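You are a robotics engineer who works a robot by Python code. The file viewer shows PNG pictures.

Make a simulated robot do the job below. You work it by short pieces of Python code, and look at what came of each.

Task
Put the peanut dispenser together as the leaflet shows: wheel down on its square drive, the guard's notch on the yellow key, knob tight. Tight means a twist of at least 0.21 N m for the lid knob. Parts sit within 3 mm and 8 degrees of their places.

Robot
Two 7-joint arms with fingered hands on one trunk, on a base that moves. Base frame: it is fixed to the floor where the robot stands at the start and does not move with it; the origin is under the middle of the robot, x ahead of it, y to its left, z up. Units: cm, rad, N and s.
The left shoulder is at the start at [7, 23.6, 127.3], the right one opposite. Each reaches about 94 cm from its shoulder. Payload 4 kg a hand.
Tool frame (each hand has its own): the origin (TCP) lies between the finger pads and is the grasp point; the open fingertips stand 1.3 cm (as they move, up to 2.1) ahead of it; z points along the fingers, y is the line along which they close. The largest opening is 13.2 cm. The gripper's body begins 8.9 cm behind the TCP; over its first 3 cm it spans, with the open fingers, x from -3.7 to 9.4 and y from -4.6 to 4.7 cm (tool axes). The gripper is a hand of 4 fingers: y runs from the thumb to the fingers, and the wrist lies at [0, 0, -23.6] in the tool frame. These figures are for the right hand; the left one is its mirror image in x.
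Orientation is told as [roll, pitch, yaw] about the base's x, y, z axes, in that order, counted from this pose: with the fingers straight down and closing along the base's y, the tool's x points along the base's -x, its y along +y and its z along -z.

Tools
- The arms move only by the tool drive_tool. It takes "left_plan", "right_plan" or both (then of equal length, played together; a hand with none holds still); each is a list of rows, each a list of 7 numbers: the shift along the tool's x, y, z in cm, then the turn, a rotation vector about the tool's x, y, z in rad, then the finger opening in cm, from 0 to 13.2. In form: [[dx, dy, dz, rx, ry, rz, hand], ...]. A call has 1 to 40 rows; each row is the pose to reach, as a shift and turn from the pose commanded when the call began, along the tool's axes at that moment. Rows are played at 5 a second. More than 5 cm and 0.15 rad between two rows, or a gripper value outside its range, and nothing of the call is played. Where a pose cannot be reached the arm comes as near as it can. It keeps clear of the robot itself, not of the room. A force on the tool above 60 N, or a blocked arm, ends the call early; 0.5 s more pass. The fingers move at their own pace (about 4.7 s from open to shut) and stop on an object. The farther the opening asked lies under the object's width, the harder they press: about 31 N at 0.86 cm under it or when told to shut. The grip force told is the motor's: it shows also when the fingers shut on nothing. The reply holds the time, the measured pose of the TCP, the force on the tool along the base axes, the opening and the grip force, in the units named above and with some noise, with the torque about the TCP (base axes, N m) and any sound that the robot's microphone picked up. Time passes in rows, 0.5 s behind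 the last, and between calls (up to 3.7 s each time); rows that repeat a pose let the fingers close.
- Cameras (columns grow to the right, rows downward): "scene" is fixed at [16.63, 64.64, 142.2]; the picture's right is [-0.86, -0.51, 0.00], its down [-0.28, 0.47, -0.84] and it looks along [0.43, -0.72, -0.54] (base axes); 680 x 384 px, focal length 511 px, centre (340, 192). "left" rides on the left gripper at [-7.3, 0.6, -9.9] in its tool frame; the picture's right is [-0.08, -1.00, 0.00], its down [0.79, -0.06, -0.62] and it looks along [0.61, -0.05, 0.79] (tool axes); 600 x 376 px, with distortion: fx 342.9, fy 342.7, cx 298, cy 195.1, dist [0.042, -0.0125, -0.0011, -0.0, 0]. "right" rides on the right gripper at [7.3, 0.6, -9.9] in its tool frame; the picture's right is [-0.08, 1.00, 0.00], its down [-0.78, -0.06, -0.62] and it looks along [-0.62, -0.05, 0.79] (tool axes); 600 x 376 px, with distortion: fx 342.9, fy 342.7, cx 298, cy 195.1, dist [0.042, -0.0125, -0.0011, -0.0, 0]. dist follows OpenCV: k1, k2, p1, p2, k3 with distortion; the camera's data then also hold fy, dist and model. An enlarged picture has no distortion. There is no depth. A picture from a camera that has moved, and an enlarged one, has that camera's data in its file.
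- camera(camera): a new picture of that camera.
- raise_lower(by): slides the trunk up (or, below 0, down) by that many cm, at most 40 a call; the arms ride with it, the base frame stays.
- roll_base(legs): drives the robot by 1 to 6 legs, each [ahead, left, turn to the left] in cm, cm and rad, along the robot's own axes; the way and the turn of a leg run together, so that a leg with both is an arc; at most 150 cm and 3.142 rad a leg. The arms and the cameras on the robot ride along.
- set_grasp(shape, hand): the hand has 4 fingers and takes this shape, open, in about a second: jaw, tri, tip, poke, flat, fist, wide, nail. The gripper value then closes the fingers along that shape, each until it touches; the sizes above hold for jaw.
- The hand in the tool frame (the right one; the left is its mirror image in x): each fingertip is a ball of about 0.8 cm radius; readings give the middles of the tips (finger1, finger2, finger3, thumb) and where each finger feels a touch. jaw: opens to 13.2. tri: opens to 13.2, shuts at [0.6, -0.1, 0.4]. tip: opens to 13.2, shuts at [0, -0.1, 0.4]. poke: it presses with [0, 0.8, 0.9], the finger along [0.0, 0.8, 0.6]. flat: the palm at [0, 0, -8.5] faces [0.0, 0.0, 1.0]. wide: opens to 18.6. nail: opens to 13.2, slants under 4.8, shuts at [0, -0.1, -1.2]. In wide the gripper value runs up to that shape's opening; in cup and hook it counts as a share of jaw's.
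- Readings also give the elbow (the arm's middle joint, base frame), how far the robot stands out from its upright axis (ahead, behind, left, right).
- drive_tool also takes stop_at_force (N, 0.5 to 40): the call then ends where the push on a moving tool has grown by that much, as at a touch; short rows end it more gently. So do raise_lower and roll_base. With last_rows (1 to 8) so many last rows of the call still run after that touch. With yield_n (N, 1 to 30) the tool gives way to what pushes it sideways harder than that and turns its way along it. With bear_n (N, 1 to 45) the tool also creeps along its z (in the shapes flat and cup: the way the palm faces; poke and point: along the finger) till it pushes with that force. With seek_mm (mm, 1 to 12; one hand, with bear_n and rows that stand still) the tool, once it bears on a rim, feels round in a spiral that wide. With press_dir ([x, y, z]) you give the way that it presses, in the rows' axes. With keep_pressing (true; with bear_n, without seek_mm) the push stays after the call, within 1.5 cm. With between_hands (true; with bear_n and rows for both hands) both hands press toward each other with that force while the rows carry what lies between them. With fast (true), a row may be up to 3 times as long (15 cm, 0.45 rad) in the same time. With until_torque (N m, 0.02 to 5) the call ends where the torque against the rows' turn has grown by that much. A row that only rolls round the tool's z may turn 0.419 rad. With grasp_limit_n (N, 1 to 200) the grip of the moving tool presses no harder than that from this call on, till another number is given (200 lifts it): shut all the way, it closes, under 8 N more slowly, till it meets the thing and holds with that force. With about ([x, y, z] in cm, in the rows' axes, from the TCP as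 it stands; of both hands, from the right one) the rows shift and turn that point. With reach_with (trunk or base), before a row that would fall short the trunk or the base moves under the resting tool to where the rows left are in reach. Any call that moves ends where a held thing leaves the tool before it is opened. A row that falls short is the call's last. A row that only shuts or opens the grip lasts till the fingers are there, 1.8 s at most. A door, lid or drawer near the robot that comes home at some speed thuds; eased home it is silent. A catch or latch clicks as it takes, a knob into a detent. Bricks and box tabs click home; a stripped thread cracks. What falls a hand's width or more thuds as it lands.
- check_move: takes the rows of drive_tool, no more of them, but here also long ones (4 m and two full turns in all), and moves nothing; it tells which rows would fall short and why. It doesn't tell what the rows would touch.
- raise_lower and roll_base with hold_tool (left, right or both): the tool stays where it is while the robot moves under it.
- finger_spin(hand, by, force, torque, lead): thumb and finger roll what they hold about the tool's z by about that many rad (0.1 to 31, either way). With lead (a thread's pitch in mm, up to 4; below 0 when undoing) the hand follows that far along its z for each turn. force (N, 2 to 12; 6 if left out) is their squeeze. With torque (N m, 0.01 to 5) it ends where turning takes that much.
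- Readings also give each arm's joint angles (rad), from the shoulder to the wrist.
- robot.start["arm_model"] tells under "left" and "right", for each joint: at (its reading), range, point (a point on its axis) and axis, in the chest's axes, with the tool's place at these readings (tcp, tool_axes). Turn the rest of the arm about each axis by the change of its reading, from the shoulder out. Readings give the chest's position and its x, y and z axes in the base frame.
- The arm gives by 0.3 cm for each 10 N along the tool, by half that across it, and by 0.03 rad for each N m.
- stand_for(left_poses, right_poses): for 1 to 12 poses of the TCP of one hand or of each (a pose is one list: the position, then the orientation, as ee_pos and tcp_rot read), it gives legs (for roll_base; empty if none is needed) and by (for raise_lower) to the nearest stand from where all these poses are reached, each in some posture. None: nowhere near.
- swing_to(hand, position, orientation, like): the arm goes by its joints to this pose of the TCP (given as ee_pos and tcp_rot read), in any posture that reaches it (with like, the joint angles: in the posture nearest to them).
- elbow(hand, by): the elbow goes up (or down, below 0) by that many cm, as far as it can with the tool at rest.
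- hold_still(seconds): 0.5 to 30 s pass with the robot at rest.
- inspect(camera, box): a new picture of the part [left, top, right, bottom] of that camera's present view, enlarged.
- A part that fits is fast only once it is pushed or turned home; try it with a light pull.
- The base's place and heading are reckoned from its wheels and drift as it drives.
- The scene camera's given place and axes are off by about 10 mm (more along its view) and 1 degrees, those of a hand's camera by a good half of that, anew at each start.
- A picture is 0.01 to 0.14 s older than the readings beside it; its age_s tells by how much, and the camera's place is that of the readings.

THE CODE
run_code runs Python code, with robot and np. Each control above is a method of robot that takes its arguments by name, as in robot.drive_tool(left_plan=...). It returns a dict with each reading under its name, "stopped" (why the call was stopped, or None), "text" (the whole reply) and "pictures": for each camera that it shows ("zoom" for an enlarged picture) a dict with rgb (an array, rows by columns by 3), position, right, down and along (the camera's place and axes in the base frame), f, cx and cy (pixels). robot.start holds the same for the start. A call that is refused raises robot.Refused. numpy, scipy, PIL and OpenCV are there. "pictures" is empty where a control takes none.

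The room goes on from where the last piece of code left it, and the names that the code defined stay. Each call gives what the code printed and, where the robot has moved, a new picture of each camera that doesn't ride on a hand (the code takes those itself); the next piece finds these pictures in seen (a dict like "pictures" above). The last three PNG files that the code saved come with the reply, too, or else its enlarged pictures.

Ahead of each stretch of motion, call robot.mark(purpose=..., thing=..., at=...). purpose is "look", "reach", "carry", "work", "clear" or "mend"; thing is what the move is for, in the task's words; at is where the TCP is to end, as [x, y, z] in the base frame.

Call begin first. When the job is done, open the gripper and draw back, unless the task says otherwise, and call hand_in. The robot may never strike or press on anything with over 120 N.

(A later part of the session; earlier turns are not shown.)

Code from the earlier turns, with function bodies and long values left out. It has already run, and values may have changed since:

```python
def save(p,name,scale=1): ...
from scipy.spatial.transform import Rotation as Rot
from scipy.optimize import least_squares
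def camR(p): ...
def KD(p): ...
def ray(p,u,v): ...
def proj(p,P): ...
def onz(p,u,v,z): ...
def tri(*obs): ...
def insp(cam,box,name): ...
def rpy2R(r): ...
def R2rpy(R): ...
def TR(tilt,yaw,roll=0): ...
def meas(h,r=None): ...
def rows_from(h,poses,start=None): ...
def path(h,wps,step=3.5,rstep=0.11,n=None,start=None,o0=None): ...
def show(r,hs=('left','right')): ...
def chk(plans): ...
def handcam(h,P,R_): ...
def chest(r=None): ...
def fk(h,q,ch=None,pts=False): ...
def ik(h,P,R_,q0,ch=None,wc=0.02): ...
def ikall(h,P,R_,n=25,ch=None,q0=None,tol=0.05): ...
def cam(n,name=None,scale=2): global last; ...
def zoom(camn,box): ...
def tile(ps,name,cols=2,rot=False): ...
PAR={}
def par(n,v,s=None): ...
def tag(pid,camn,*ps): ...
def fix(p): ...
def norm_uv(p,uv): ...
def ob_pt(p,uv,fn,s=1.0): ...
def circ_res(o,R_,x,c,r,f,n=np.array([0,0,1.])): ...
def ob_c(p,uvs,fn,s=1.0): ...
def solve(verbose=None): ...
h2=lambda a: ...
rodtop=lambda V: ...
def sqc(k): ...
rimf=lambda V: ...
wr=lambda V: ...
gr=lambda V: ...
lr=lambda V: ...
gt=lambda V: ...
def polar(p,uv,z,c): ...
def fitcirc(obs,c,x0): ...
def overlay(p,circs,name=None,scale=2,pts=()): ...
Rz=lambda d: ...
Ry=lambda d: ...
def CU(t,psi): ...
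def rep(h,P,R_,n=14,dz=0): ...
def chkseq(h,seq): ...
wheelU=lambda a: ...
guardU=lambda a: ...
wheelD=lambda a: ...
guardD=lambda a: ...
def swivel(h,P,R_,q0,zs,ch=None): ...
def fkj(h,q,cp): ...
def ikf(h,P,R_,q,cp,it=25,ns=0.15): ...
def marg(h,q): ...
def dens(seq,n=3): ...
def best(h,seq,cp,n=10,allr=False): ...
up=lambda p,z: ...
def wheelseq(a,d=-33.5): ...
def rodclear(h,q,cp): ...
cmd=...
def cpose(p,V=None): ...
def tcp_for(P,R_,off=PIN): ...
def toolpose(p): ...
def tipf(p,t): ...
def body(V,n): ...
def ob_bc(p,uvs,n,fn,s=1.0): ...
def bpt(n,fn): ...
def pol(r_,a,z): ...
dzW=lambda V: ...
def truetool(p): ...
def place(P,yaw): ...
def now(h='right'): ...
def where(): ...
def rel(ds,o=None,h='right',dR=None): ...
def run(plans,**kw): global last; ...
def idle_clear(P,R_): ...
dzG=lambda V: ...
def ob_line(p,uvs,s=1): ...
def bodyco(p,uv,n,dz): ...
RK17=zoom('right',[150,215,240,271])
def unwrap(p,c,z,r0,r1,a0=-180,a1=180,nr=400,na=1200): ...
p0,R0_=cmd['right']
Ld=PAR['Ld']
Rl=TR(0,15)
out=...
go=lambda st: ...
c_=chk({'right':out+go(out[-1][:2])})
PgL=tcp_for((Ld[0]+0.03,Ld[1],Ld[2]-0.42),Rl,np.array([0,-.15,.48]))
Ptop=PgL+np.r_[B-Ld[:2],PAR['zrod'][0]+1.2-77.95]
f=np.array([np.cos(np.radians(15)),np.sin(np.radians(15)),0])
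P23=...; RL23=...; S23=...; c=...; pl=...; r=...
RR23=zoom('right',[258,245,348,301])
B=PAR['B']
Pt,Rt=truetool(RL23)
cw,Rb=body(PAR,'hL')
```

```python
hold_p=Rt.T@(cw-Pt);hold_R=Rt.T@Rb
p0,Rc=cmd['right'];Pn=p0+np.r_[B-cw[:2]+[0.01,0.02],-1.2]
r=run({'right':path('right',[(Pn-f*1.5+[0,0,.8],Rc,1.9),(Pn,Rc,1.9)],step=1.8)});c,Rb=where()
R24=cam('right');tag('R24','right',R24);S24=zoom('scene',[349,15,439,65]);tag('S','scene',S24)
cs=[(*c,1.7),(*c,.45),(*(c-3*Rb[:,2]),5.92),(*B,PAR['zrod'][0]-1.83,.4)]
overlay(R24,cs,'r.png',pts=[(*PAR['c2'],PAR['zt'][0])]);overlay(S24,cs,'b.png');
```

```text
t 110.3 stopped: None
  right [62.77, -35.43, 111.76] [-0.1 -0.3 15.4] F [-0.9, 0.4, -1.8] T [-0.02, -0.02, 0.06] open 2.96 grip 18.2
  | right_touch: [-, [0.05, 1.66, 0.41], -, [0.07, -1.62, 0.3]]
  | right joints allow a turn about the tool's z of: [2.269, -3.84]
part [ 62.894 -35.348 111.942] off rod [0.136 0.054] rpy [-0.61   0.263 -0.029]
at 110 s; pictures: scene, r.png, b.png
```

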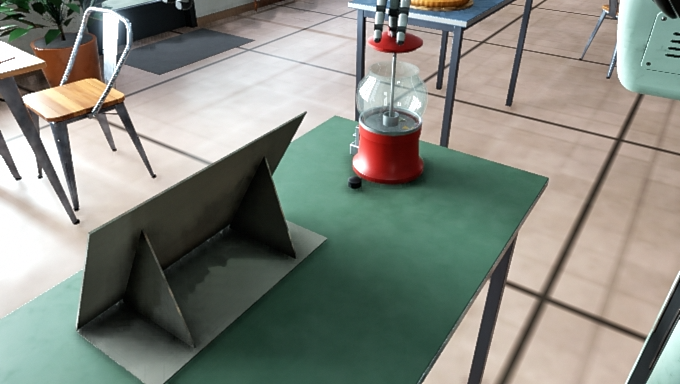

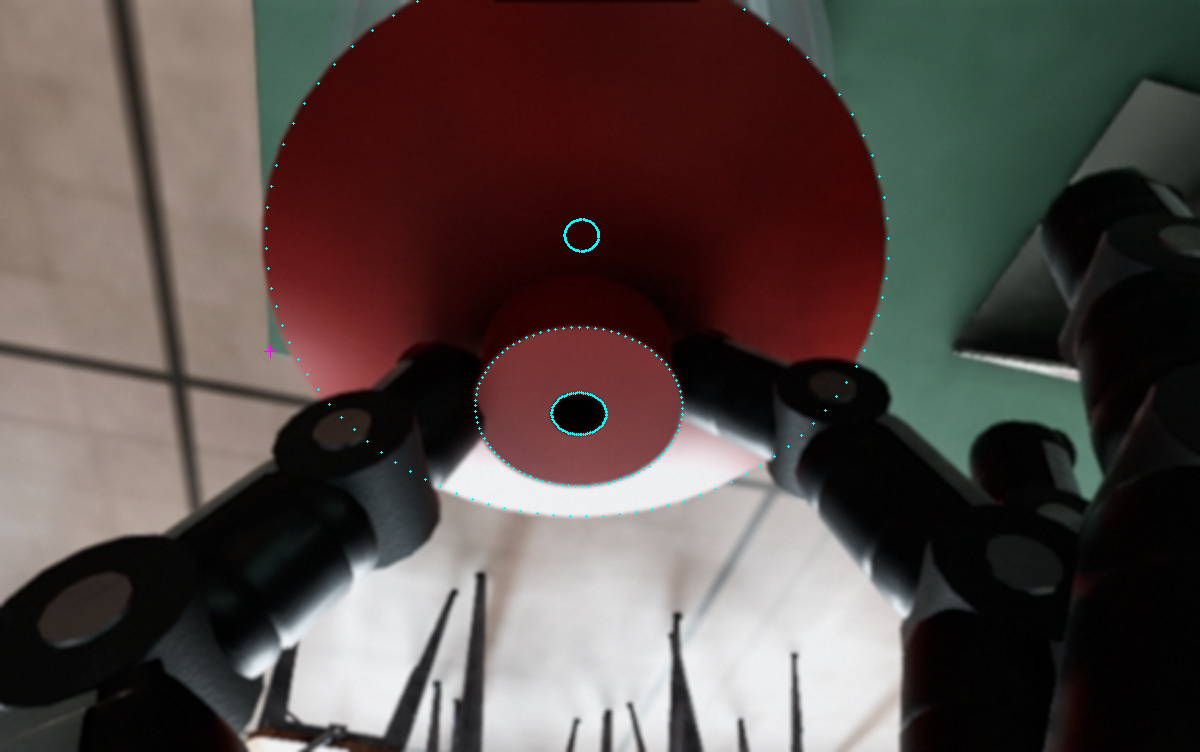

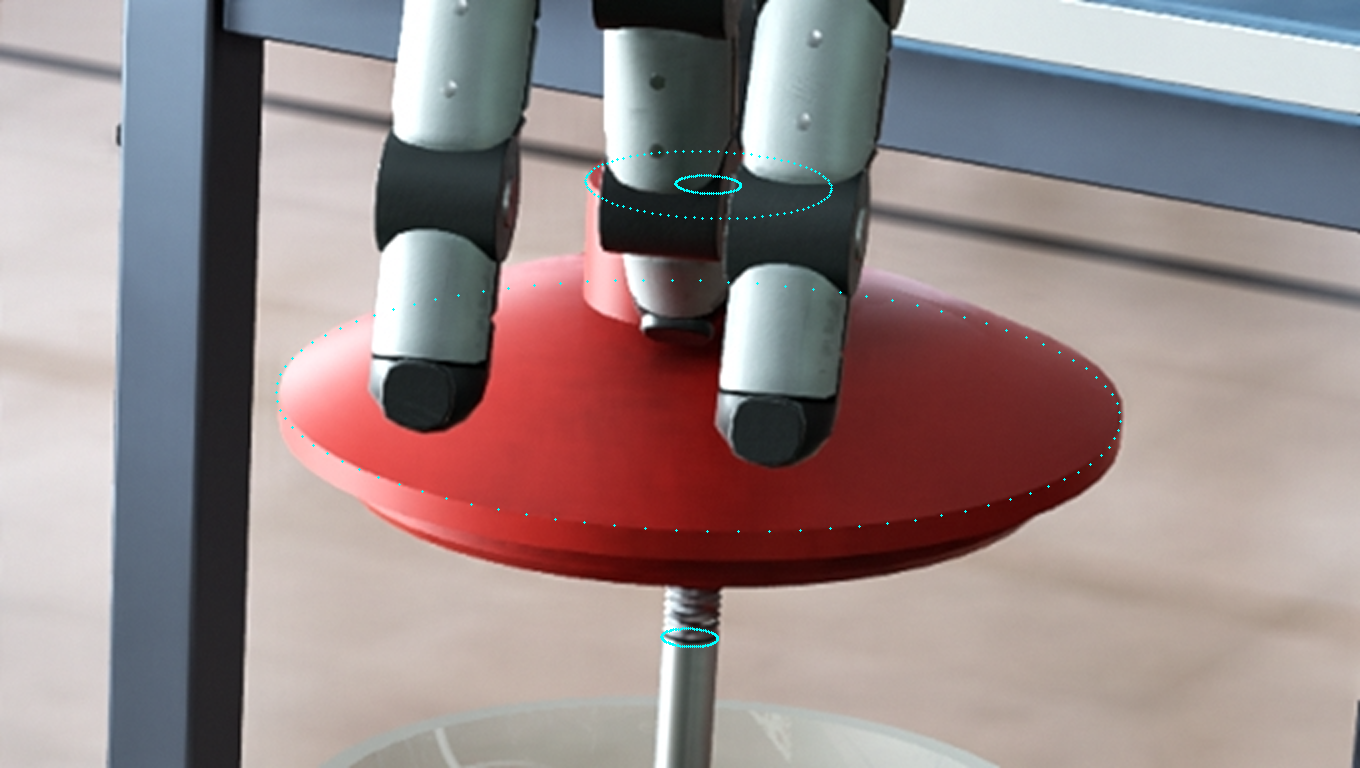

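```python
zs=np.r_[np.arange(0.25,4.6,0.3),np.arange(4.8,6.05,0.2)]
r=run({'right':rel([(-0.09,-0.02,-z) for z in zs]+[(-0.09,-0.02,-zs[-1])]*2)},stop_at_force=6);c,Rb=where();print(r['right_fingertips'])
R25=cam('right');tag('R25','right',R25);S25=zoom('scene',[349,35,439,85]);tag('S','scene',S25)
cs=[(*c,1.7),(*c,.45),(*(c-3*Rb[:,2]),5.92),(*B,PAR['zrod'][0],.31)]
overlay(R25,cs,'r.png');overlay(S25,[(*B,103.12,5.92)],'b.png');
```

```text
t 113.5 stopped: stopped in row 13 (right hand): the force on the tool changed by as much as was asked; the commanded pose now lies on the row's line, as far along as the tool got
  right [62.62, -35.42, 108.6] [-0.1 -0.4 15.4] F [0.1, 1.1, -1.8] T [0.01, 0.02, 0.02] open 2.99 grip 18.4
  | right_touch: [-, [0.02, 1.67, 0.39], -, [0.03, -1.6, 0.34]]
  | right joints allow a turn about the tool's z of: [2.269, -3.84]
  | stopped in row 13 (right hand): the force on the tool changed by as much as was asked; the commanded pose now lies on the row's line, as far along as the tool got
part [ 62.651 -35.525 108.931] off rod [-0.107 -0.123] rpy [-0.622  0.117 -0.146]
[[2.3, 7.83, 0.37], [0.06, 2.18, 0.49], [-2.27, 7.86, 0.3], [-0.06, -2.34, 0.33]]
at 114 s; pictures: scene, r.png, b.png
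```

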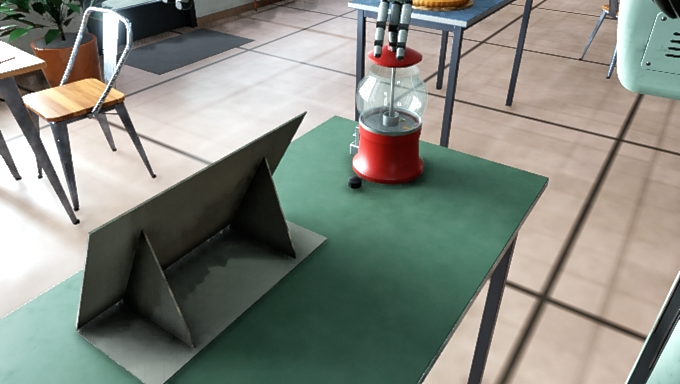

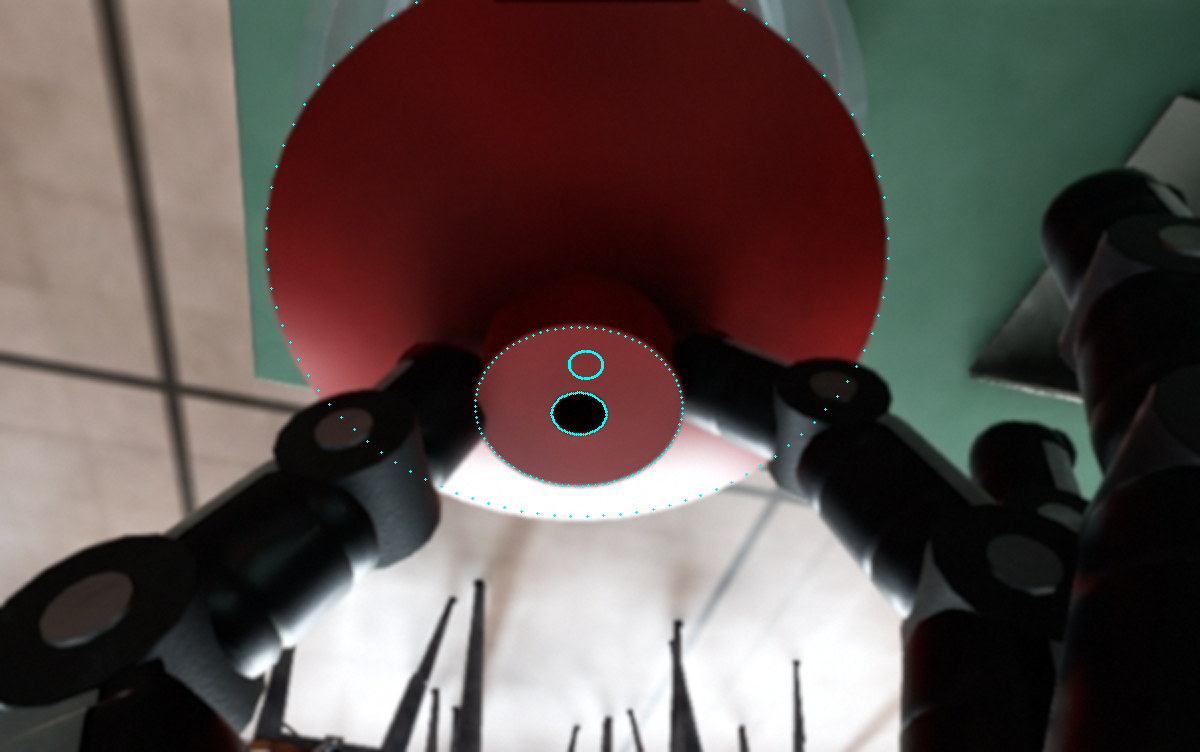

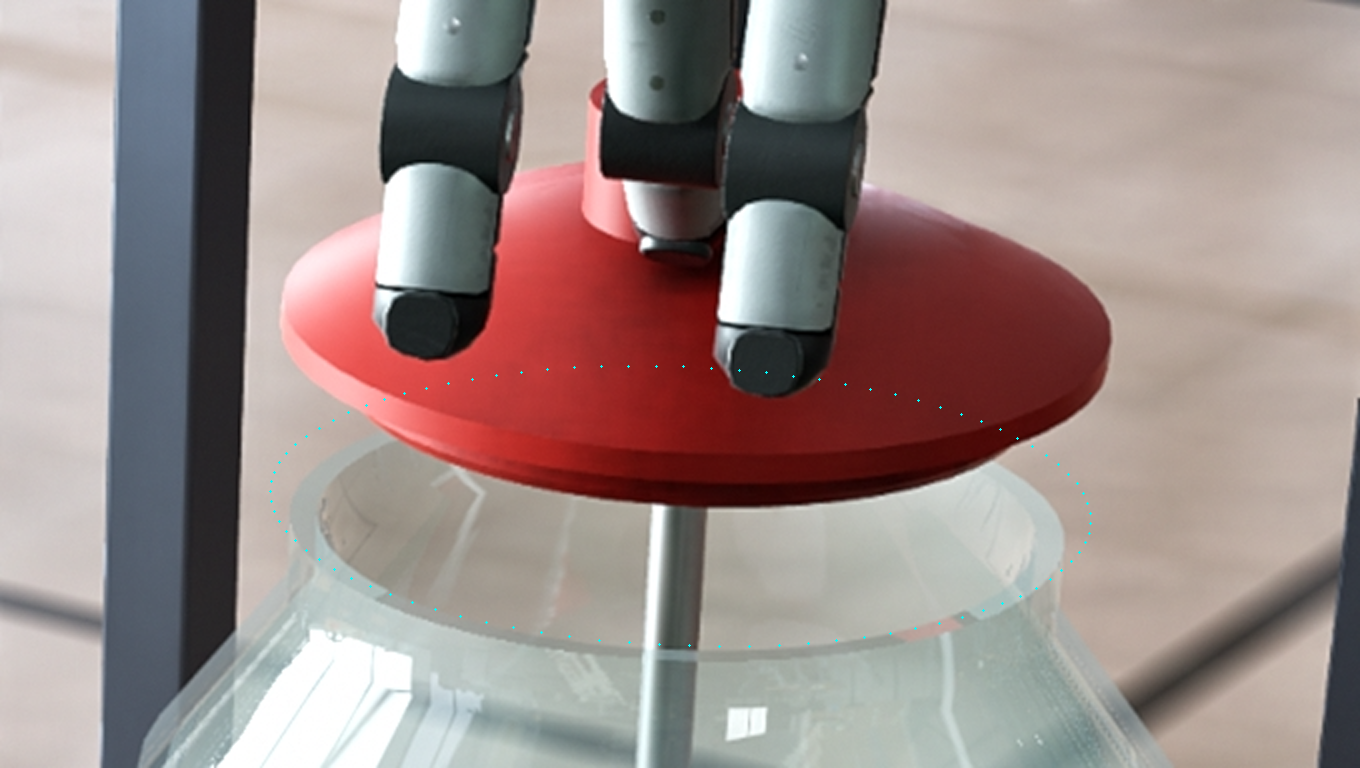

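```python
zs=np.r_[0,np.arange(0.15,3.1,0.2)]
r=run({'right':rel([(0.08,0.12,-z) for z in zs]+[(0.08,0.12,-zs[-1])]*2)},stop_at_force=7);c,Rb=where();print(r['right_fingertips'])
R25=cam('right');tag('R25','right',R25);S25=zoom('scene',[349,35,439,85]);tag('S','scene',S25)
cs=[(*c,1.7),(*c,.45),(*(c-3*Rb[:,2]),5.92),(*B,PAR['zrod'][0],.31)]
overlay(R25,cs,'r.png');overlay(S25,[(*B,103.12,5.92)],'b.png');
```

```text
t 117.2 stopped: None
  right [62.76, -35.26, 105.82] [ 0.  -0.7 15.4] F [1.1, -0.6, 4.1] T [0.06, 0.02, -0.01] open 2.95 grip 18.1
  | left_mean force: [-0.01, -0.2, -0.16]
  | right_mean force: [0.66, -0.66, 2.72]
  | right_touch: [-, [0.0, 1.73, 0.56], -, [0.05, -1.67, 0.33]]
  | right joints allow a turn about the tool's z of: [2.269, -3.84]
part [ 62.853 -35.398 105.979] off rod [0.095 0.004] rpy [-0.467  0.082  0.018]
[[2.3, 7.83, 0.37], [-0.05, 2.14, 0.36], [-2.27, 7.86, 0.3], [-0.06, -2.34, 0.33]]
at 117 s; pictures: scene, r.png, b.png
```

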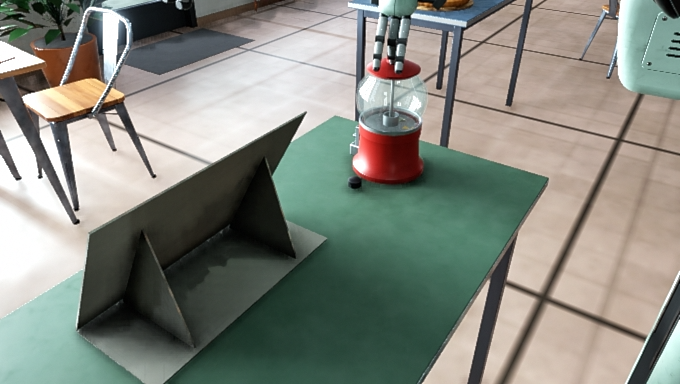

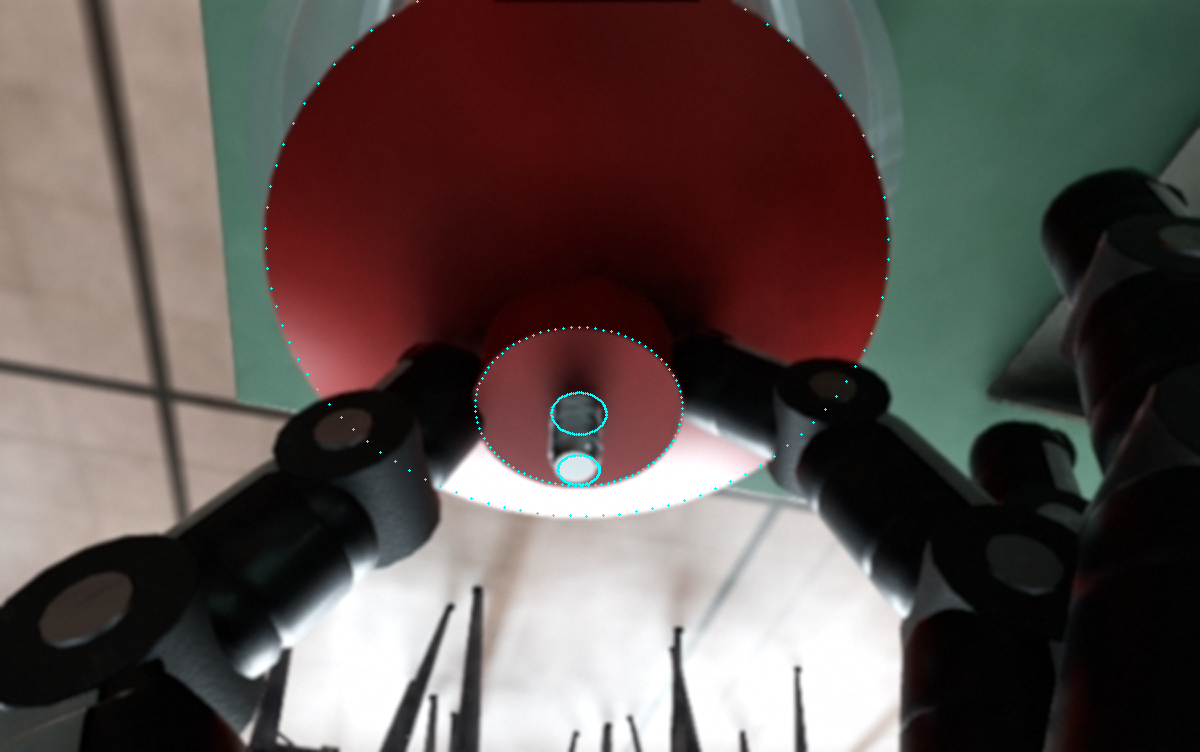

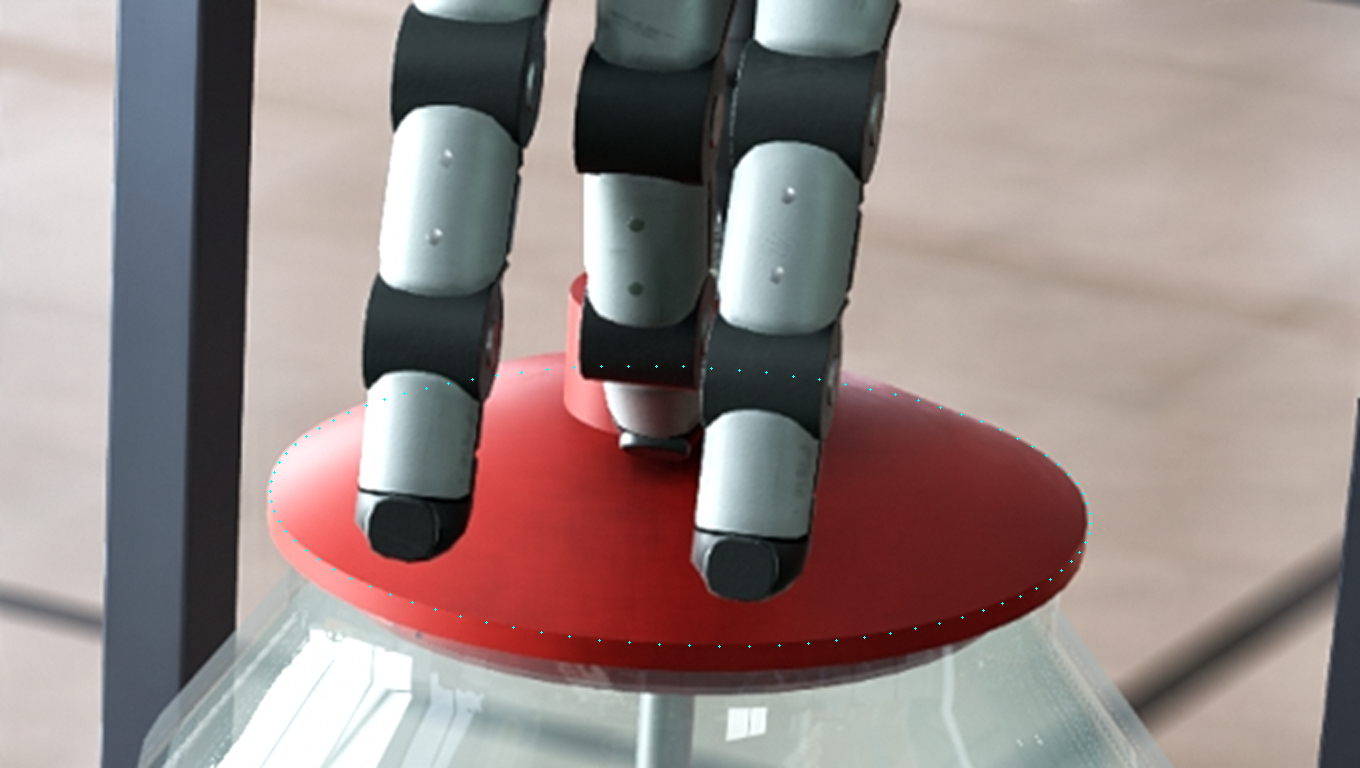

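```python
def sph(c,r_,n=80):
    i=np.arange(n)+.5;ph=np.arccos(1-2*i/n);th=np.pi*(1+5**.5)*i
    return np.array(c)+np.c_[np.cos(th)*np.sin(ph),np.sin(th)*np.sin(ph),np.cos(ph)]*np.array(r_)
def handpts(o):
    h=o/2+.9
    ring=lambda z,a,b:np.c_[a*np.cos(np.linspace(0,6.283,40)),b*np.sin(np.linspace(0,6.283,40)),np.full(40,z)]
    return np.concatenate([ring(-9,3.8,4.4),ring(-10.5,4.05,4.8),ring(-12,4,4.7),ring(-13.5,3.5,4),ring(-16,3.2,3.2),ring(-18,3.2,3.2),ring(-20,3,3.8),sph((0,0,-23.6),4.1),
      [[x,y,z] for x in(-5.9,-4.8) for y in(-.9,.9) for z in(-10.3,-12,-13.8)],sph((8.3,.6,-11.3),2),sph((0,-h,.4),1),sph((0,-h-1,-2),1.3),sph((0,-h-2.6,-5),1.4),sph((0,h,.5),1),sph((2.3,10.3,-1.2),1.1),sph((-2.3,10.3,-1.2),1.1),sph((-2.3,3,-8),1.2)])
prof=np.array([(77.9,8.7),(79,8.7),(82,7.2),(87.5,7.0),(88.5,7.3),(91.1,7.3),(92.8,7.25),(93.5,7.5),(96,8.05),(98.5,7.65),(101.8,5.7),(102.7,5.95),(103.2,5.95),(104.7,1.8),(106.1,1.75),(106.2,.4),(107.4,.4)])
PP=np.concatenate([np.linspace(prof[i],prof[i+1],15) for i in range(len(prof)-1)])
def hclear(P,R_,o):
    X=handpts(o)@R_.T+P;rr=np.linalg.norm(X[:,:2]-B,axis=1)
    d=np.linalg.norm(np.c_[X[:,2],rr][:,None]-PP[None],axis=2).min(1);ins=(rr<np.interp(X[:,2],prof[:,0],prof[:,1],right=0))
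    return float((d*np.where(ins,-1,1)).min())
Kn=PAR['Kn'];print(Kn,[polar(RK17,h2(uv),Kn[2],Kn) for uv in[(466,323),(596,314),(724,358),(798,440),(790,531),(711,588),(588,598),(465,556),(388,476),(388,386)]])
for hd in(-35,-45,-55,-65,-91,-127,-163): print(hd,round(hclear(tcp_for((Kn[0],Kn[1],Kn[2]-.55),TR(0,hd)),TR(0,hd),5),2))
Rk=TR(0,-55);PgK=tcp_for((Kn[0],Kn[1],Kn[2]-.45),Rk,np.array([0,-.1,.45]));u=np.r_[(Kn[:2]-B)/np.linalg.norm(Kn[:2]-B),0]
p0,R0_=cmd['right']
out=rel([(0,0,0.1)]*3,o=5.5)+path('right',[(p0+[0,0,2.5],R0_,5.5),(p0+[.3,1.5,5.5],R0_,5.5)],step=2.0,start=(p0+[0,0,.1],R0_),o0=5.5)
preK=PgK+u*2.0+[0,0,4.5]
go=lambda st:path('right',[((65,-25,111),TR(0,-15),5.5),(PgK+u*4.5+[0,0,22],TR(0,-48),5.3),(PgK+u*4+[0,0,12],Rk,5.2),(preK,Rk,5.2)],step=2.8,start=st,o0=5.5)
pl=out+go(out[-1][:2]);print([round(hclear(*p),1) for p in pl]);c_=chk({'right':pl+[(PgK,Rk,5)]})
```

```text
[ 65.058 -23.099  79.983] [(1.58, -126.4), (1.52, -163.6), (1.53, 158.4), (1.56, 121.1), (1.6, 82.5), (1.66, 47.7), (1.7, 13.3), (1.71, -20.8), (1.68, -55.1), (1.63, -90.7)]
-35 -0.92
-45 -0.18
-55 0.79
-65 0.23
-91 -0.94
-127 -0.53
-163 -4.83
[0.2, 0.2, 0.2, 0.8, 1.2, 2.3, 2.6, 2.9, 2.7, 2.5, 2.9, 3.9, 5.0, 6.0, 6.4, 6.1, 6.1, 6.4, 6.5, 5.9, 5.1, 4.2, 3.7, 3.3, 3.2, 2.4, 2.2]
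every row is in reach
right fingertips at the last pose, as now bent (base frame): [[70.4, -16.7, 79.6], [67.1, -21.8, 79.6], [73.1, -20.4, 79.7], [63.5, -24.4, 79.7]]
at 117 s; pictures: scene
```

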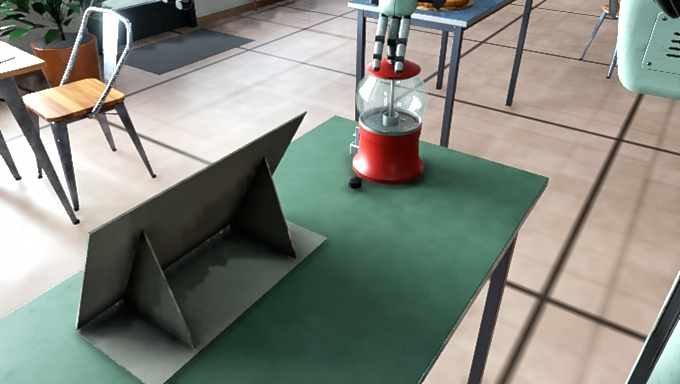

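```python
robot.mark(purpose='clear',thing='lid',at=[float(x) for x in out[-1][0]])
r=run({'right':out})
robot.mark(purpose='reach',thing='lid knob',at=[float(x) for x in PgK])
if not r['stopped']:
    r=run({'right':go(cmd['right'])});print(r['right_joint angles'],r['right_fingertips'],r['right_elbow'],rodclear('right',np.array(r['right_joint angles']),chest()[0]))
    R26=cam('right');tag('R26','right',R26);overlay(R26,[(*Kn,1.6)],'r.png')
    uv=proj(fix(R26),Kn)[0];RK26=zoom('right',[uv[0]-80,max(0,uv[1]-55),uv[0]+80,max(0,uv[1]-55)+100]);tag('R26','right',RK26);overlay(RK26,[(*Kn,1.6)],'a.png')
    S26=zoom('scene',[300,30,440,200]);save(S26,'b.png',2);print(toolpose(RK26)[0],cmd['right'][0])
```

```text
t 121.2 stopped: None
  right [62.86, -33.82, 111.26] [ 0.  -0.6 15.4] F [0.6, -0.7, -0.1] T [-0.03, 0.02, -0.03] open 5.47 grip 0.1
  | right joints allow a turn about the tool's z of: [2.269, -3.84]
t 125.9 stopped: None
  right [65.66, -20.98, 84.63] [  0.5  -0.3 -54.9] F [-0.2, 0.1, 0.8] T [0.0, 0.0, 0.01] open 5.36 grip 0.1
  | right joints allow a turn about the tool's z of: [1.396, -5.236]
[1.45, 0.138, -2.14, 1.127, -0.981, 0.117, 2.026] [[2.29, 10.37, -1.23], [-0.04, 3.34, 0.54], [-2.33, 10.19, -1.24], [0.02, -3.61, 0.31]] [48.34, -38.81, 131.09] 14.680700766227003
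[ 65.744 -20.941  84.378] [ 65.507 -21.075  84.483]
at 126 s; pictures: scene, r.png, a.png, b.png
```

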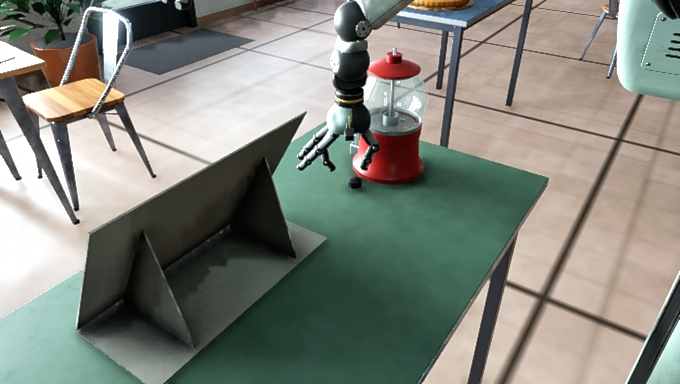

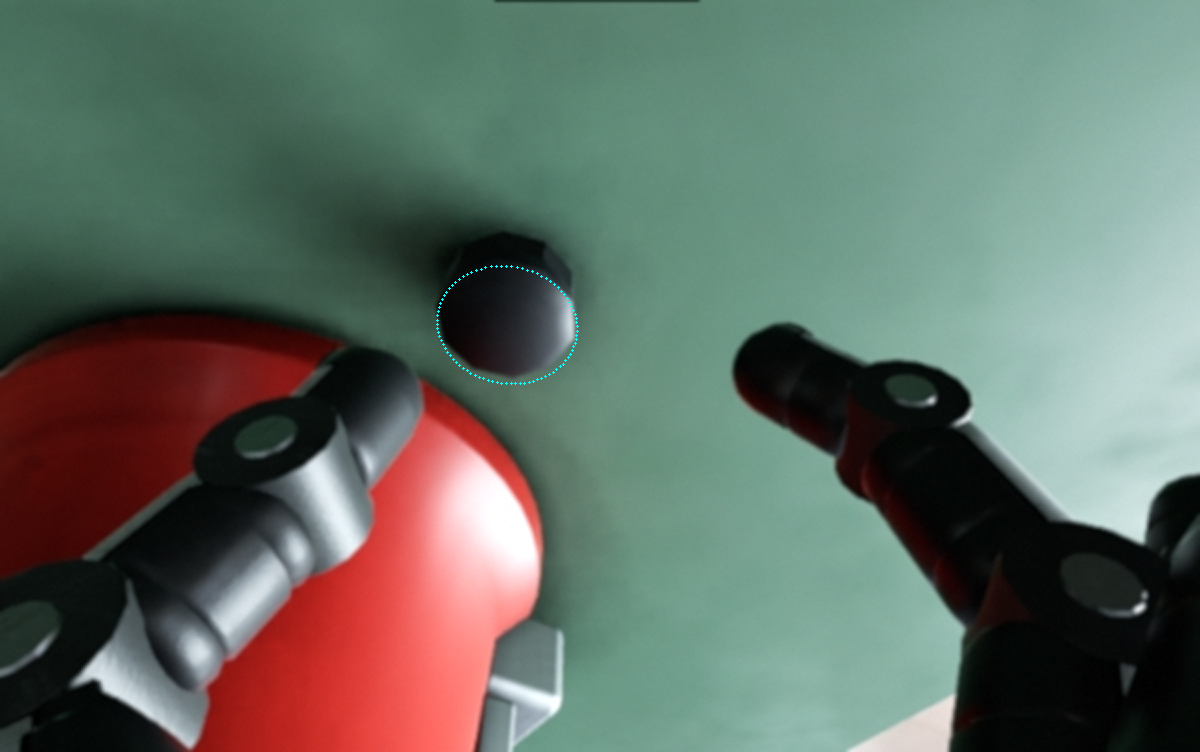

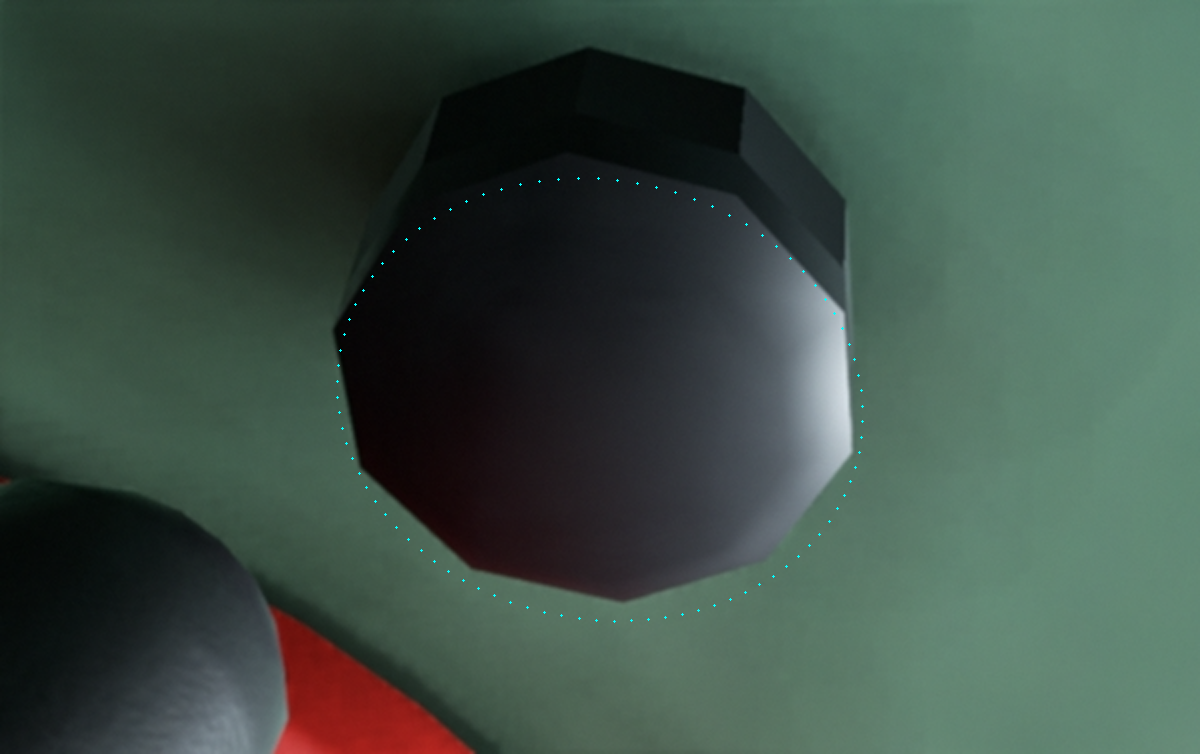

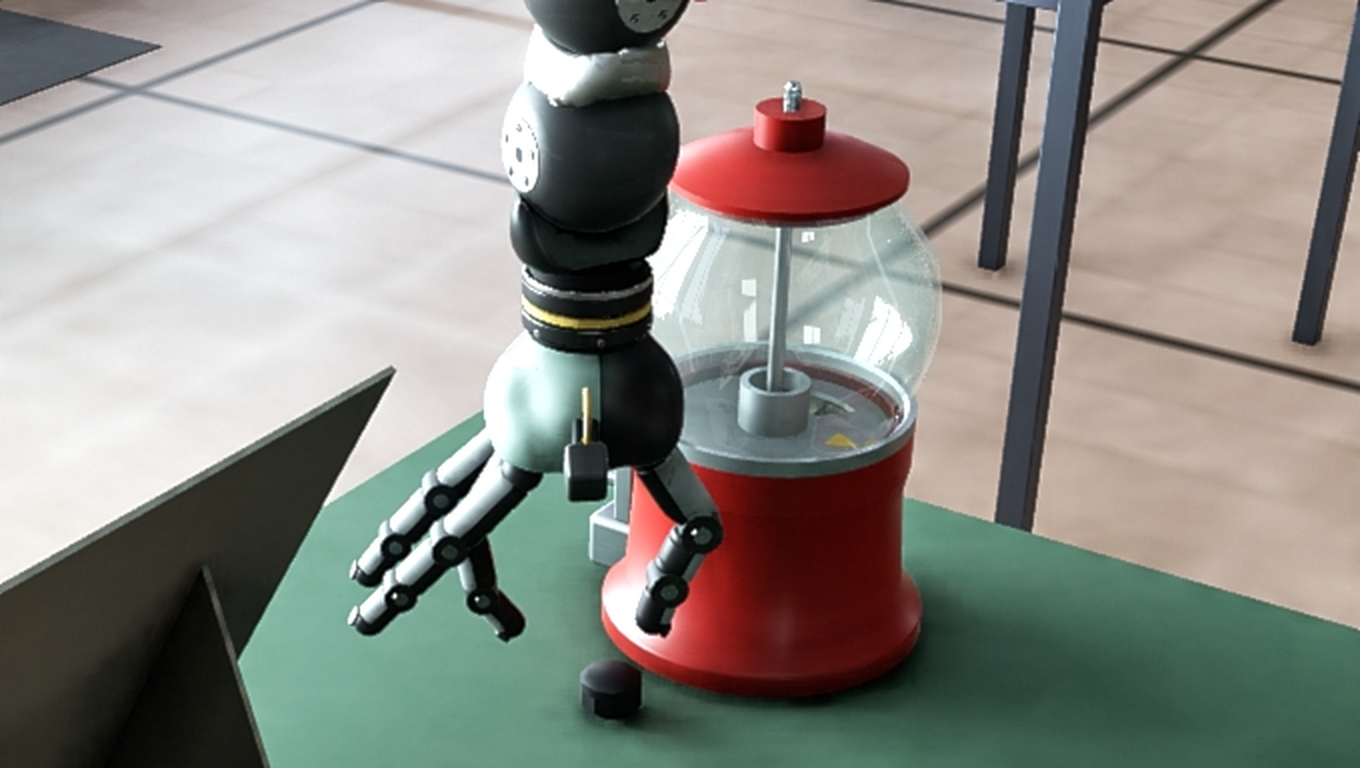

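```python
vs=h2([(568,152),(738,194),(843,313),(852,455),(768,562),(622,602),(470,569),(360,467),(333,328)])
def fitknob(p,vs,x0,ks=None,rk=1.6):
    ks=np.arange(len(vs)) if ks is None else np.array(ks);q=fix(p);bestr=None
    for sg in(1,-1):
      for a0 in np.arange(0,6.28,1):
        F=lambda x:(proj(q,np.c_[x[0]+rk*np.cos(x[3]+sg*ks*np.pi/5),x[1]+rk*np.sin(x[3]+sg*ks*np.pi/5),x[2]+0*ks])-vs).ravel()
        s=least_squares(F,[*x0,a0])
        if np.linalg.norm(s.x[:3]-x0)<3 and (bestr is None or s.cost<bestr.cost): bestr=s
    return bestr.x,np.abs(bestr.fun).max()
kx,e=fitknob(RK26,vs,Kn);print(kx,np.degrees(kx[3])%36,e,onz(fix(RK26),*h2((597,393)),Kn[2]))
P26,Rt26=toolpose(RK26)
Kt=np.array([Kn[0]-0.10,Kn[1]+0.12,Kn[2]-0.55])
PgK2=cmd['right'][0]+Kt-(P26+Rt26@np.array([0,-.1,.42]))+[0.05,0.05,0];print(PgK2,PgK)
pl=path('right',[(PgK2+u*0.5+[0,0,1.6],Rk,5.2),(PgK2,Rk,4.6)],step=1.3);print([round(hclear(*p),1) for p in pl])
r=run({'right':pl+[(PgK2,Rk,1.6)]*4},grasp_limit_n=16);print(r['right_fingertips'])
R27=cam('right','r.png')
```

```text
[ 64.948 -22.916  80.078   2.136] 14.392269785715868 1.0180602087606303 [ 64.97  -22.983  79.983]
[ 64.85  -23.006  79.959] [ 65.14  -23.041  79.983]
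[2.0, 1.6, 1.2, 1.0, 0.9, 0.9]
t 129.2 stopped: None
  right [64.98, -22.98, 79.79] [  0.5  -0.3 -54.9] F [0.6, -0.5, 0.2] T [0.01, 0.02, 0.01] open 2.72 grip 15.9
  | left_mean force: [0.1, 0.09, 0.25]
  | right_mean force: [0.08, 0.06, 0.08]
  | right_touch: [-, [-0.12, 1.35, 0.45], -, [-0.02, -1.7, 0.29]]
  | right joints allow a turn about the tool's z of: [4.014, -5.236]
[[2.33, 8.1, 0.21], [-0.01, 1.89, 0.5], [-2.26, 8.61, 0.07], [-0.02, -2.41, 0.3]]
at 129 s; pictures: scene, r.png
```

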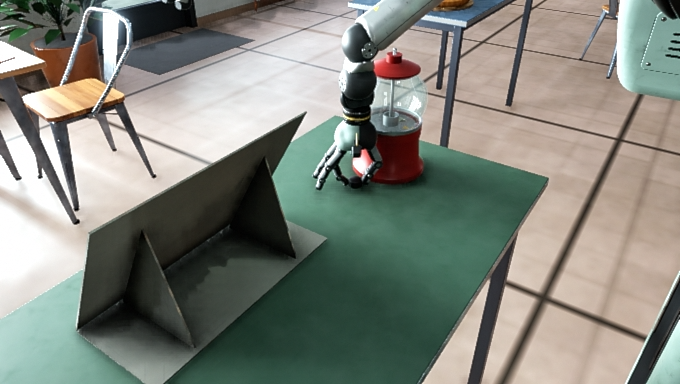

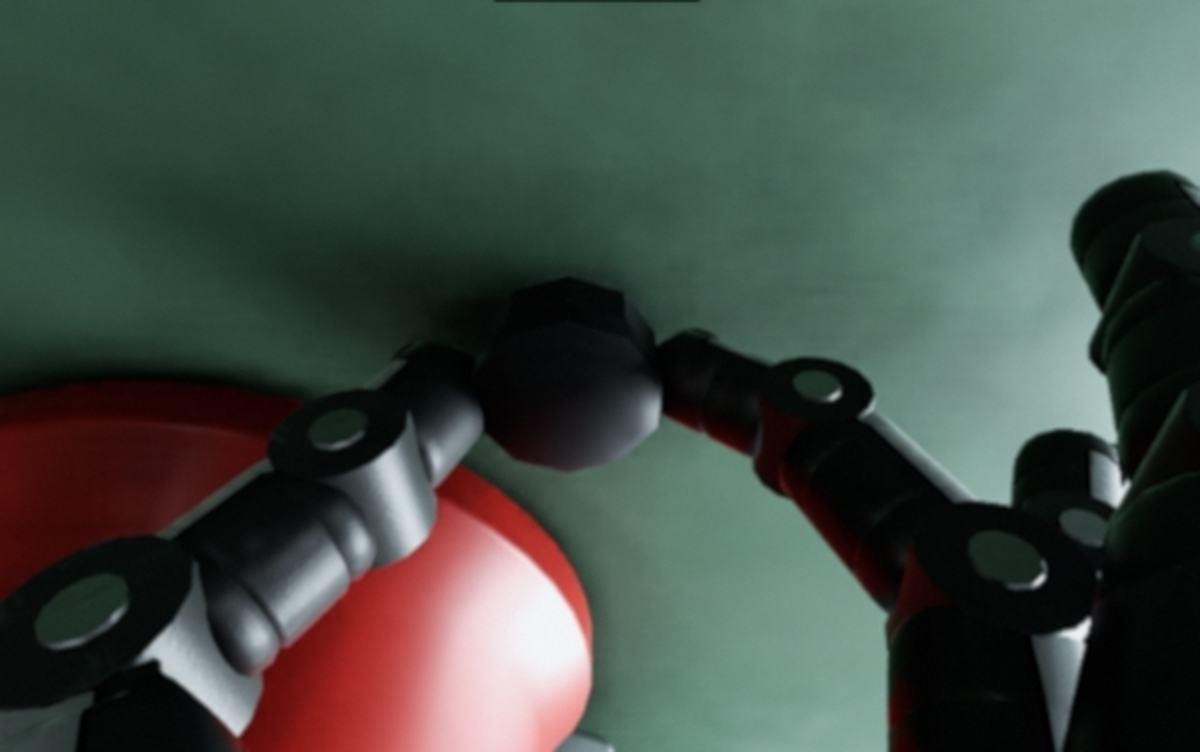

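```python
p0=cmd['right'][0];Rs_=TR(0,205);Ph=tcp_for((*B,PAR['zrod'][0]+3.5+1.85),Rs_,np.array([0,-.26,0]))
pl=path('right',[(p0+u*.8+[0,0,2],Rk,1.6),(p0+u*3.5+[0,0,10],Rk,1.6),(p0+u*4+[0,0,22],TR(0,-40),1.6),(p0+u*2+[0,0,31],TR(0,0),1.6),((64.2,-28,114),TR(0,90),1.6),(Ph,Rs_,1.6)],step=3.0,rstep=0.135,n=40)
rows=rows_from('right',pl);print(max(Rot.from_matrix(a[1].T@b[1]).magnitude() for a,b in zip(pl[:-1],pl[1:])),[round(hclear(p[0],p[1],2.7),1) for p in pl])
def rows_from(h,poses,start=None):
    p0,Rc=start or cmd[h];out=[];prev=np.zeros(3)
    for p,R_,o in poses:
        rv=Rot.from_matrix(Rc.T@R_).as_rotvec();n=np.linalg.norm(rv)
        if n>1e-6:
            alt=rv*(1-2*np.pi/n)
            if np.linalg.norm(alt-prev)<np.linalg.norm(rv-prev): rv=alt
        prev=rv;out.append([*map(float,Rc.T@(np.array(p)-p0)),*map(float,rv),float(o)])
    return out
print(np.array(rows_from('right',pl))[-14:].round(2));c_=chk({'right':pl})
```

```text
0.1385709033073575 [1.1, 1.6, 2.6, 3.9, 3.7, 4.3, 5.4, 6.0, 6.8, 7.3, 7.8, 8.3, 8.7, 8.9, 9.0, 9.1, 9.2, 9.4, 9.5, 9.6, 9.5, 9.3, 9.2, 8.7, 8.1, 7.5, 6.9, 6.4, 5.9, 5.6, 5.3, 5.1, 4.9, 4.8, 4.6, 4.5, 4.4, 4.4, 4.3, 4.2]
[[ -4.69  -4.34 -34.04  -0.    -0.    -2.86   1.6 ]
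 [ -5.1   -4.74 -34.02  -0.    -0.    -3.     1.6 ]
 [ -5.49  -5.13 -34.01  -0.    -0.    -3.14   1.6 ]
 [ -5.89  -5.51 -33.98  -0.    -0.    -3.28   1.6 ]
 [ -6.27  -5.9  -33.93  -0.    -0.    -3.42   1.6 ]
 [ -6.66  -6.28 -33.87  -0.    -0.    -3.55   1.6 ]
 [ -7.03  -6.65 -33.79  -0.    -0.    -3.69   1.6 ]
 [ -7.4   -7.03 -33.69  -0.    -0.    -3.83   1.6 ]
 [ -7.77  -7.4  -33.57  -0.    -0.    -3.97   1.6 ]
 [ -8.13  -7.76 -33.42  -0.    -0.    -4.11   1.6 ]
 [ -8.49  -8.12 -33.25  -0.    -0.    -4.25   1.6 ]
 [ -8.83  -8.48 -33.04  -0.    -0.    -4.39   1.6 ]
 [ -9.09  -8.75 -32.86  -0.    -0.    -4.49   1.6 ]
 [ -9.21  -8.87 -32.77  -0.    -0.    -4.54   1.6 ]]
every row is in reach
right fingertips at the last pose, as now bent (base frame): [[68.4, -42.0, 112.5], [63.7, -37.4, 112.2], [64.4, -44.4, 112.6], [61.8, -33.5, 112.4]]
at 129 s; pictures: scene
```

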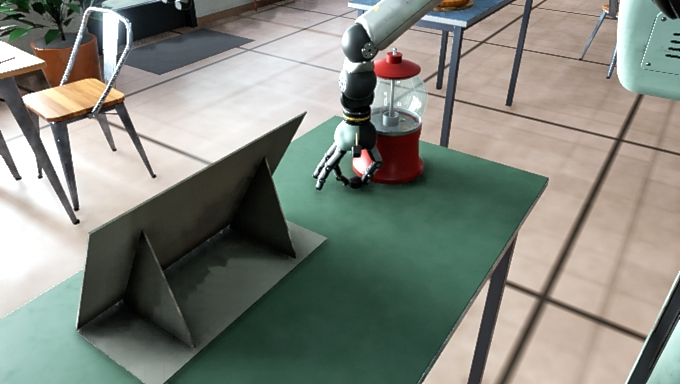

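```python
robot.mark(purpose='carry',thing='lid knob',at=[float(Ph[0]),float(Ph[1]),109.0])
r=run({'right':pl});print(r['right_joint angles'],r['right_fingertips'])
R28=cam('right');tag('R28','right',R28);zr=PAR['zrod'][0]
RK28=zoom('right',[170,55,410,245]);tag('R28','right',RK28);S28=zoom('scene',[349,15,439,65]);tag('S','scene',S28)
P28,Rt28=toolpose(RK28);c=P28+Rt28@np.array([0,-.26,-.2]);print(P28,c)
cs=[(*c,1.6),(*B,zr,.31),(*B,106.12,1.7),(*B,103.12,5.92)]
overlay(R28,cs,'r.png');overlay(RK28,cs,'a.png');overlay(S28,cs,'b.png');
```

```text
t 138.1 stopped: None
  right [63.01, -35.58, 112.67] [   0.2    0.2 -155. ] F [0.2, 0.5, -1.0] T [0.0, 0.03, 0.02] open 2.82 grip 15.7
  | right_touch: [-, [-0.14, 1.51, 0.44], -, [0.0, -1.66, 0.27]]
  | right joints allow a turn about the tool's z of: [5.585, -0.524]
[2.166, 0.569, -2.257, 1.724, -1.159, 0.428, -2.499] [[2.33, 7.73, 0.39], [-0.02, 2.04, 0.46], [-2.26, 7.75, 0.36], [0.01, -2.37, 0.33]]
[ 63.054 -35.608 112.593] [ 62.943 -35.372 112.792]
at 138 s; pictures: scene, r.png, a.png, b.png
```

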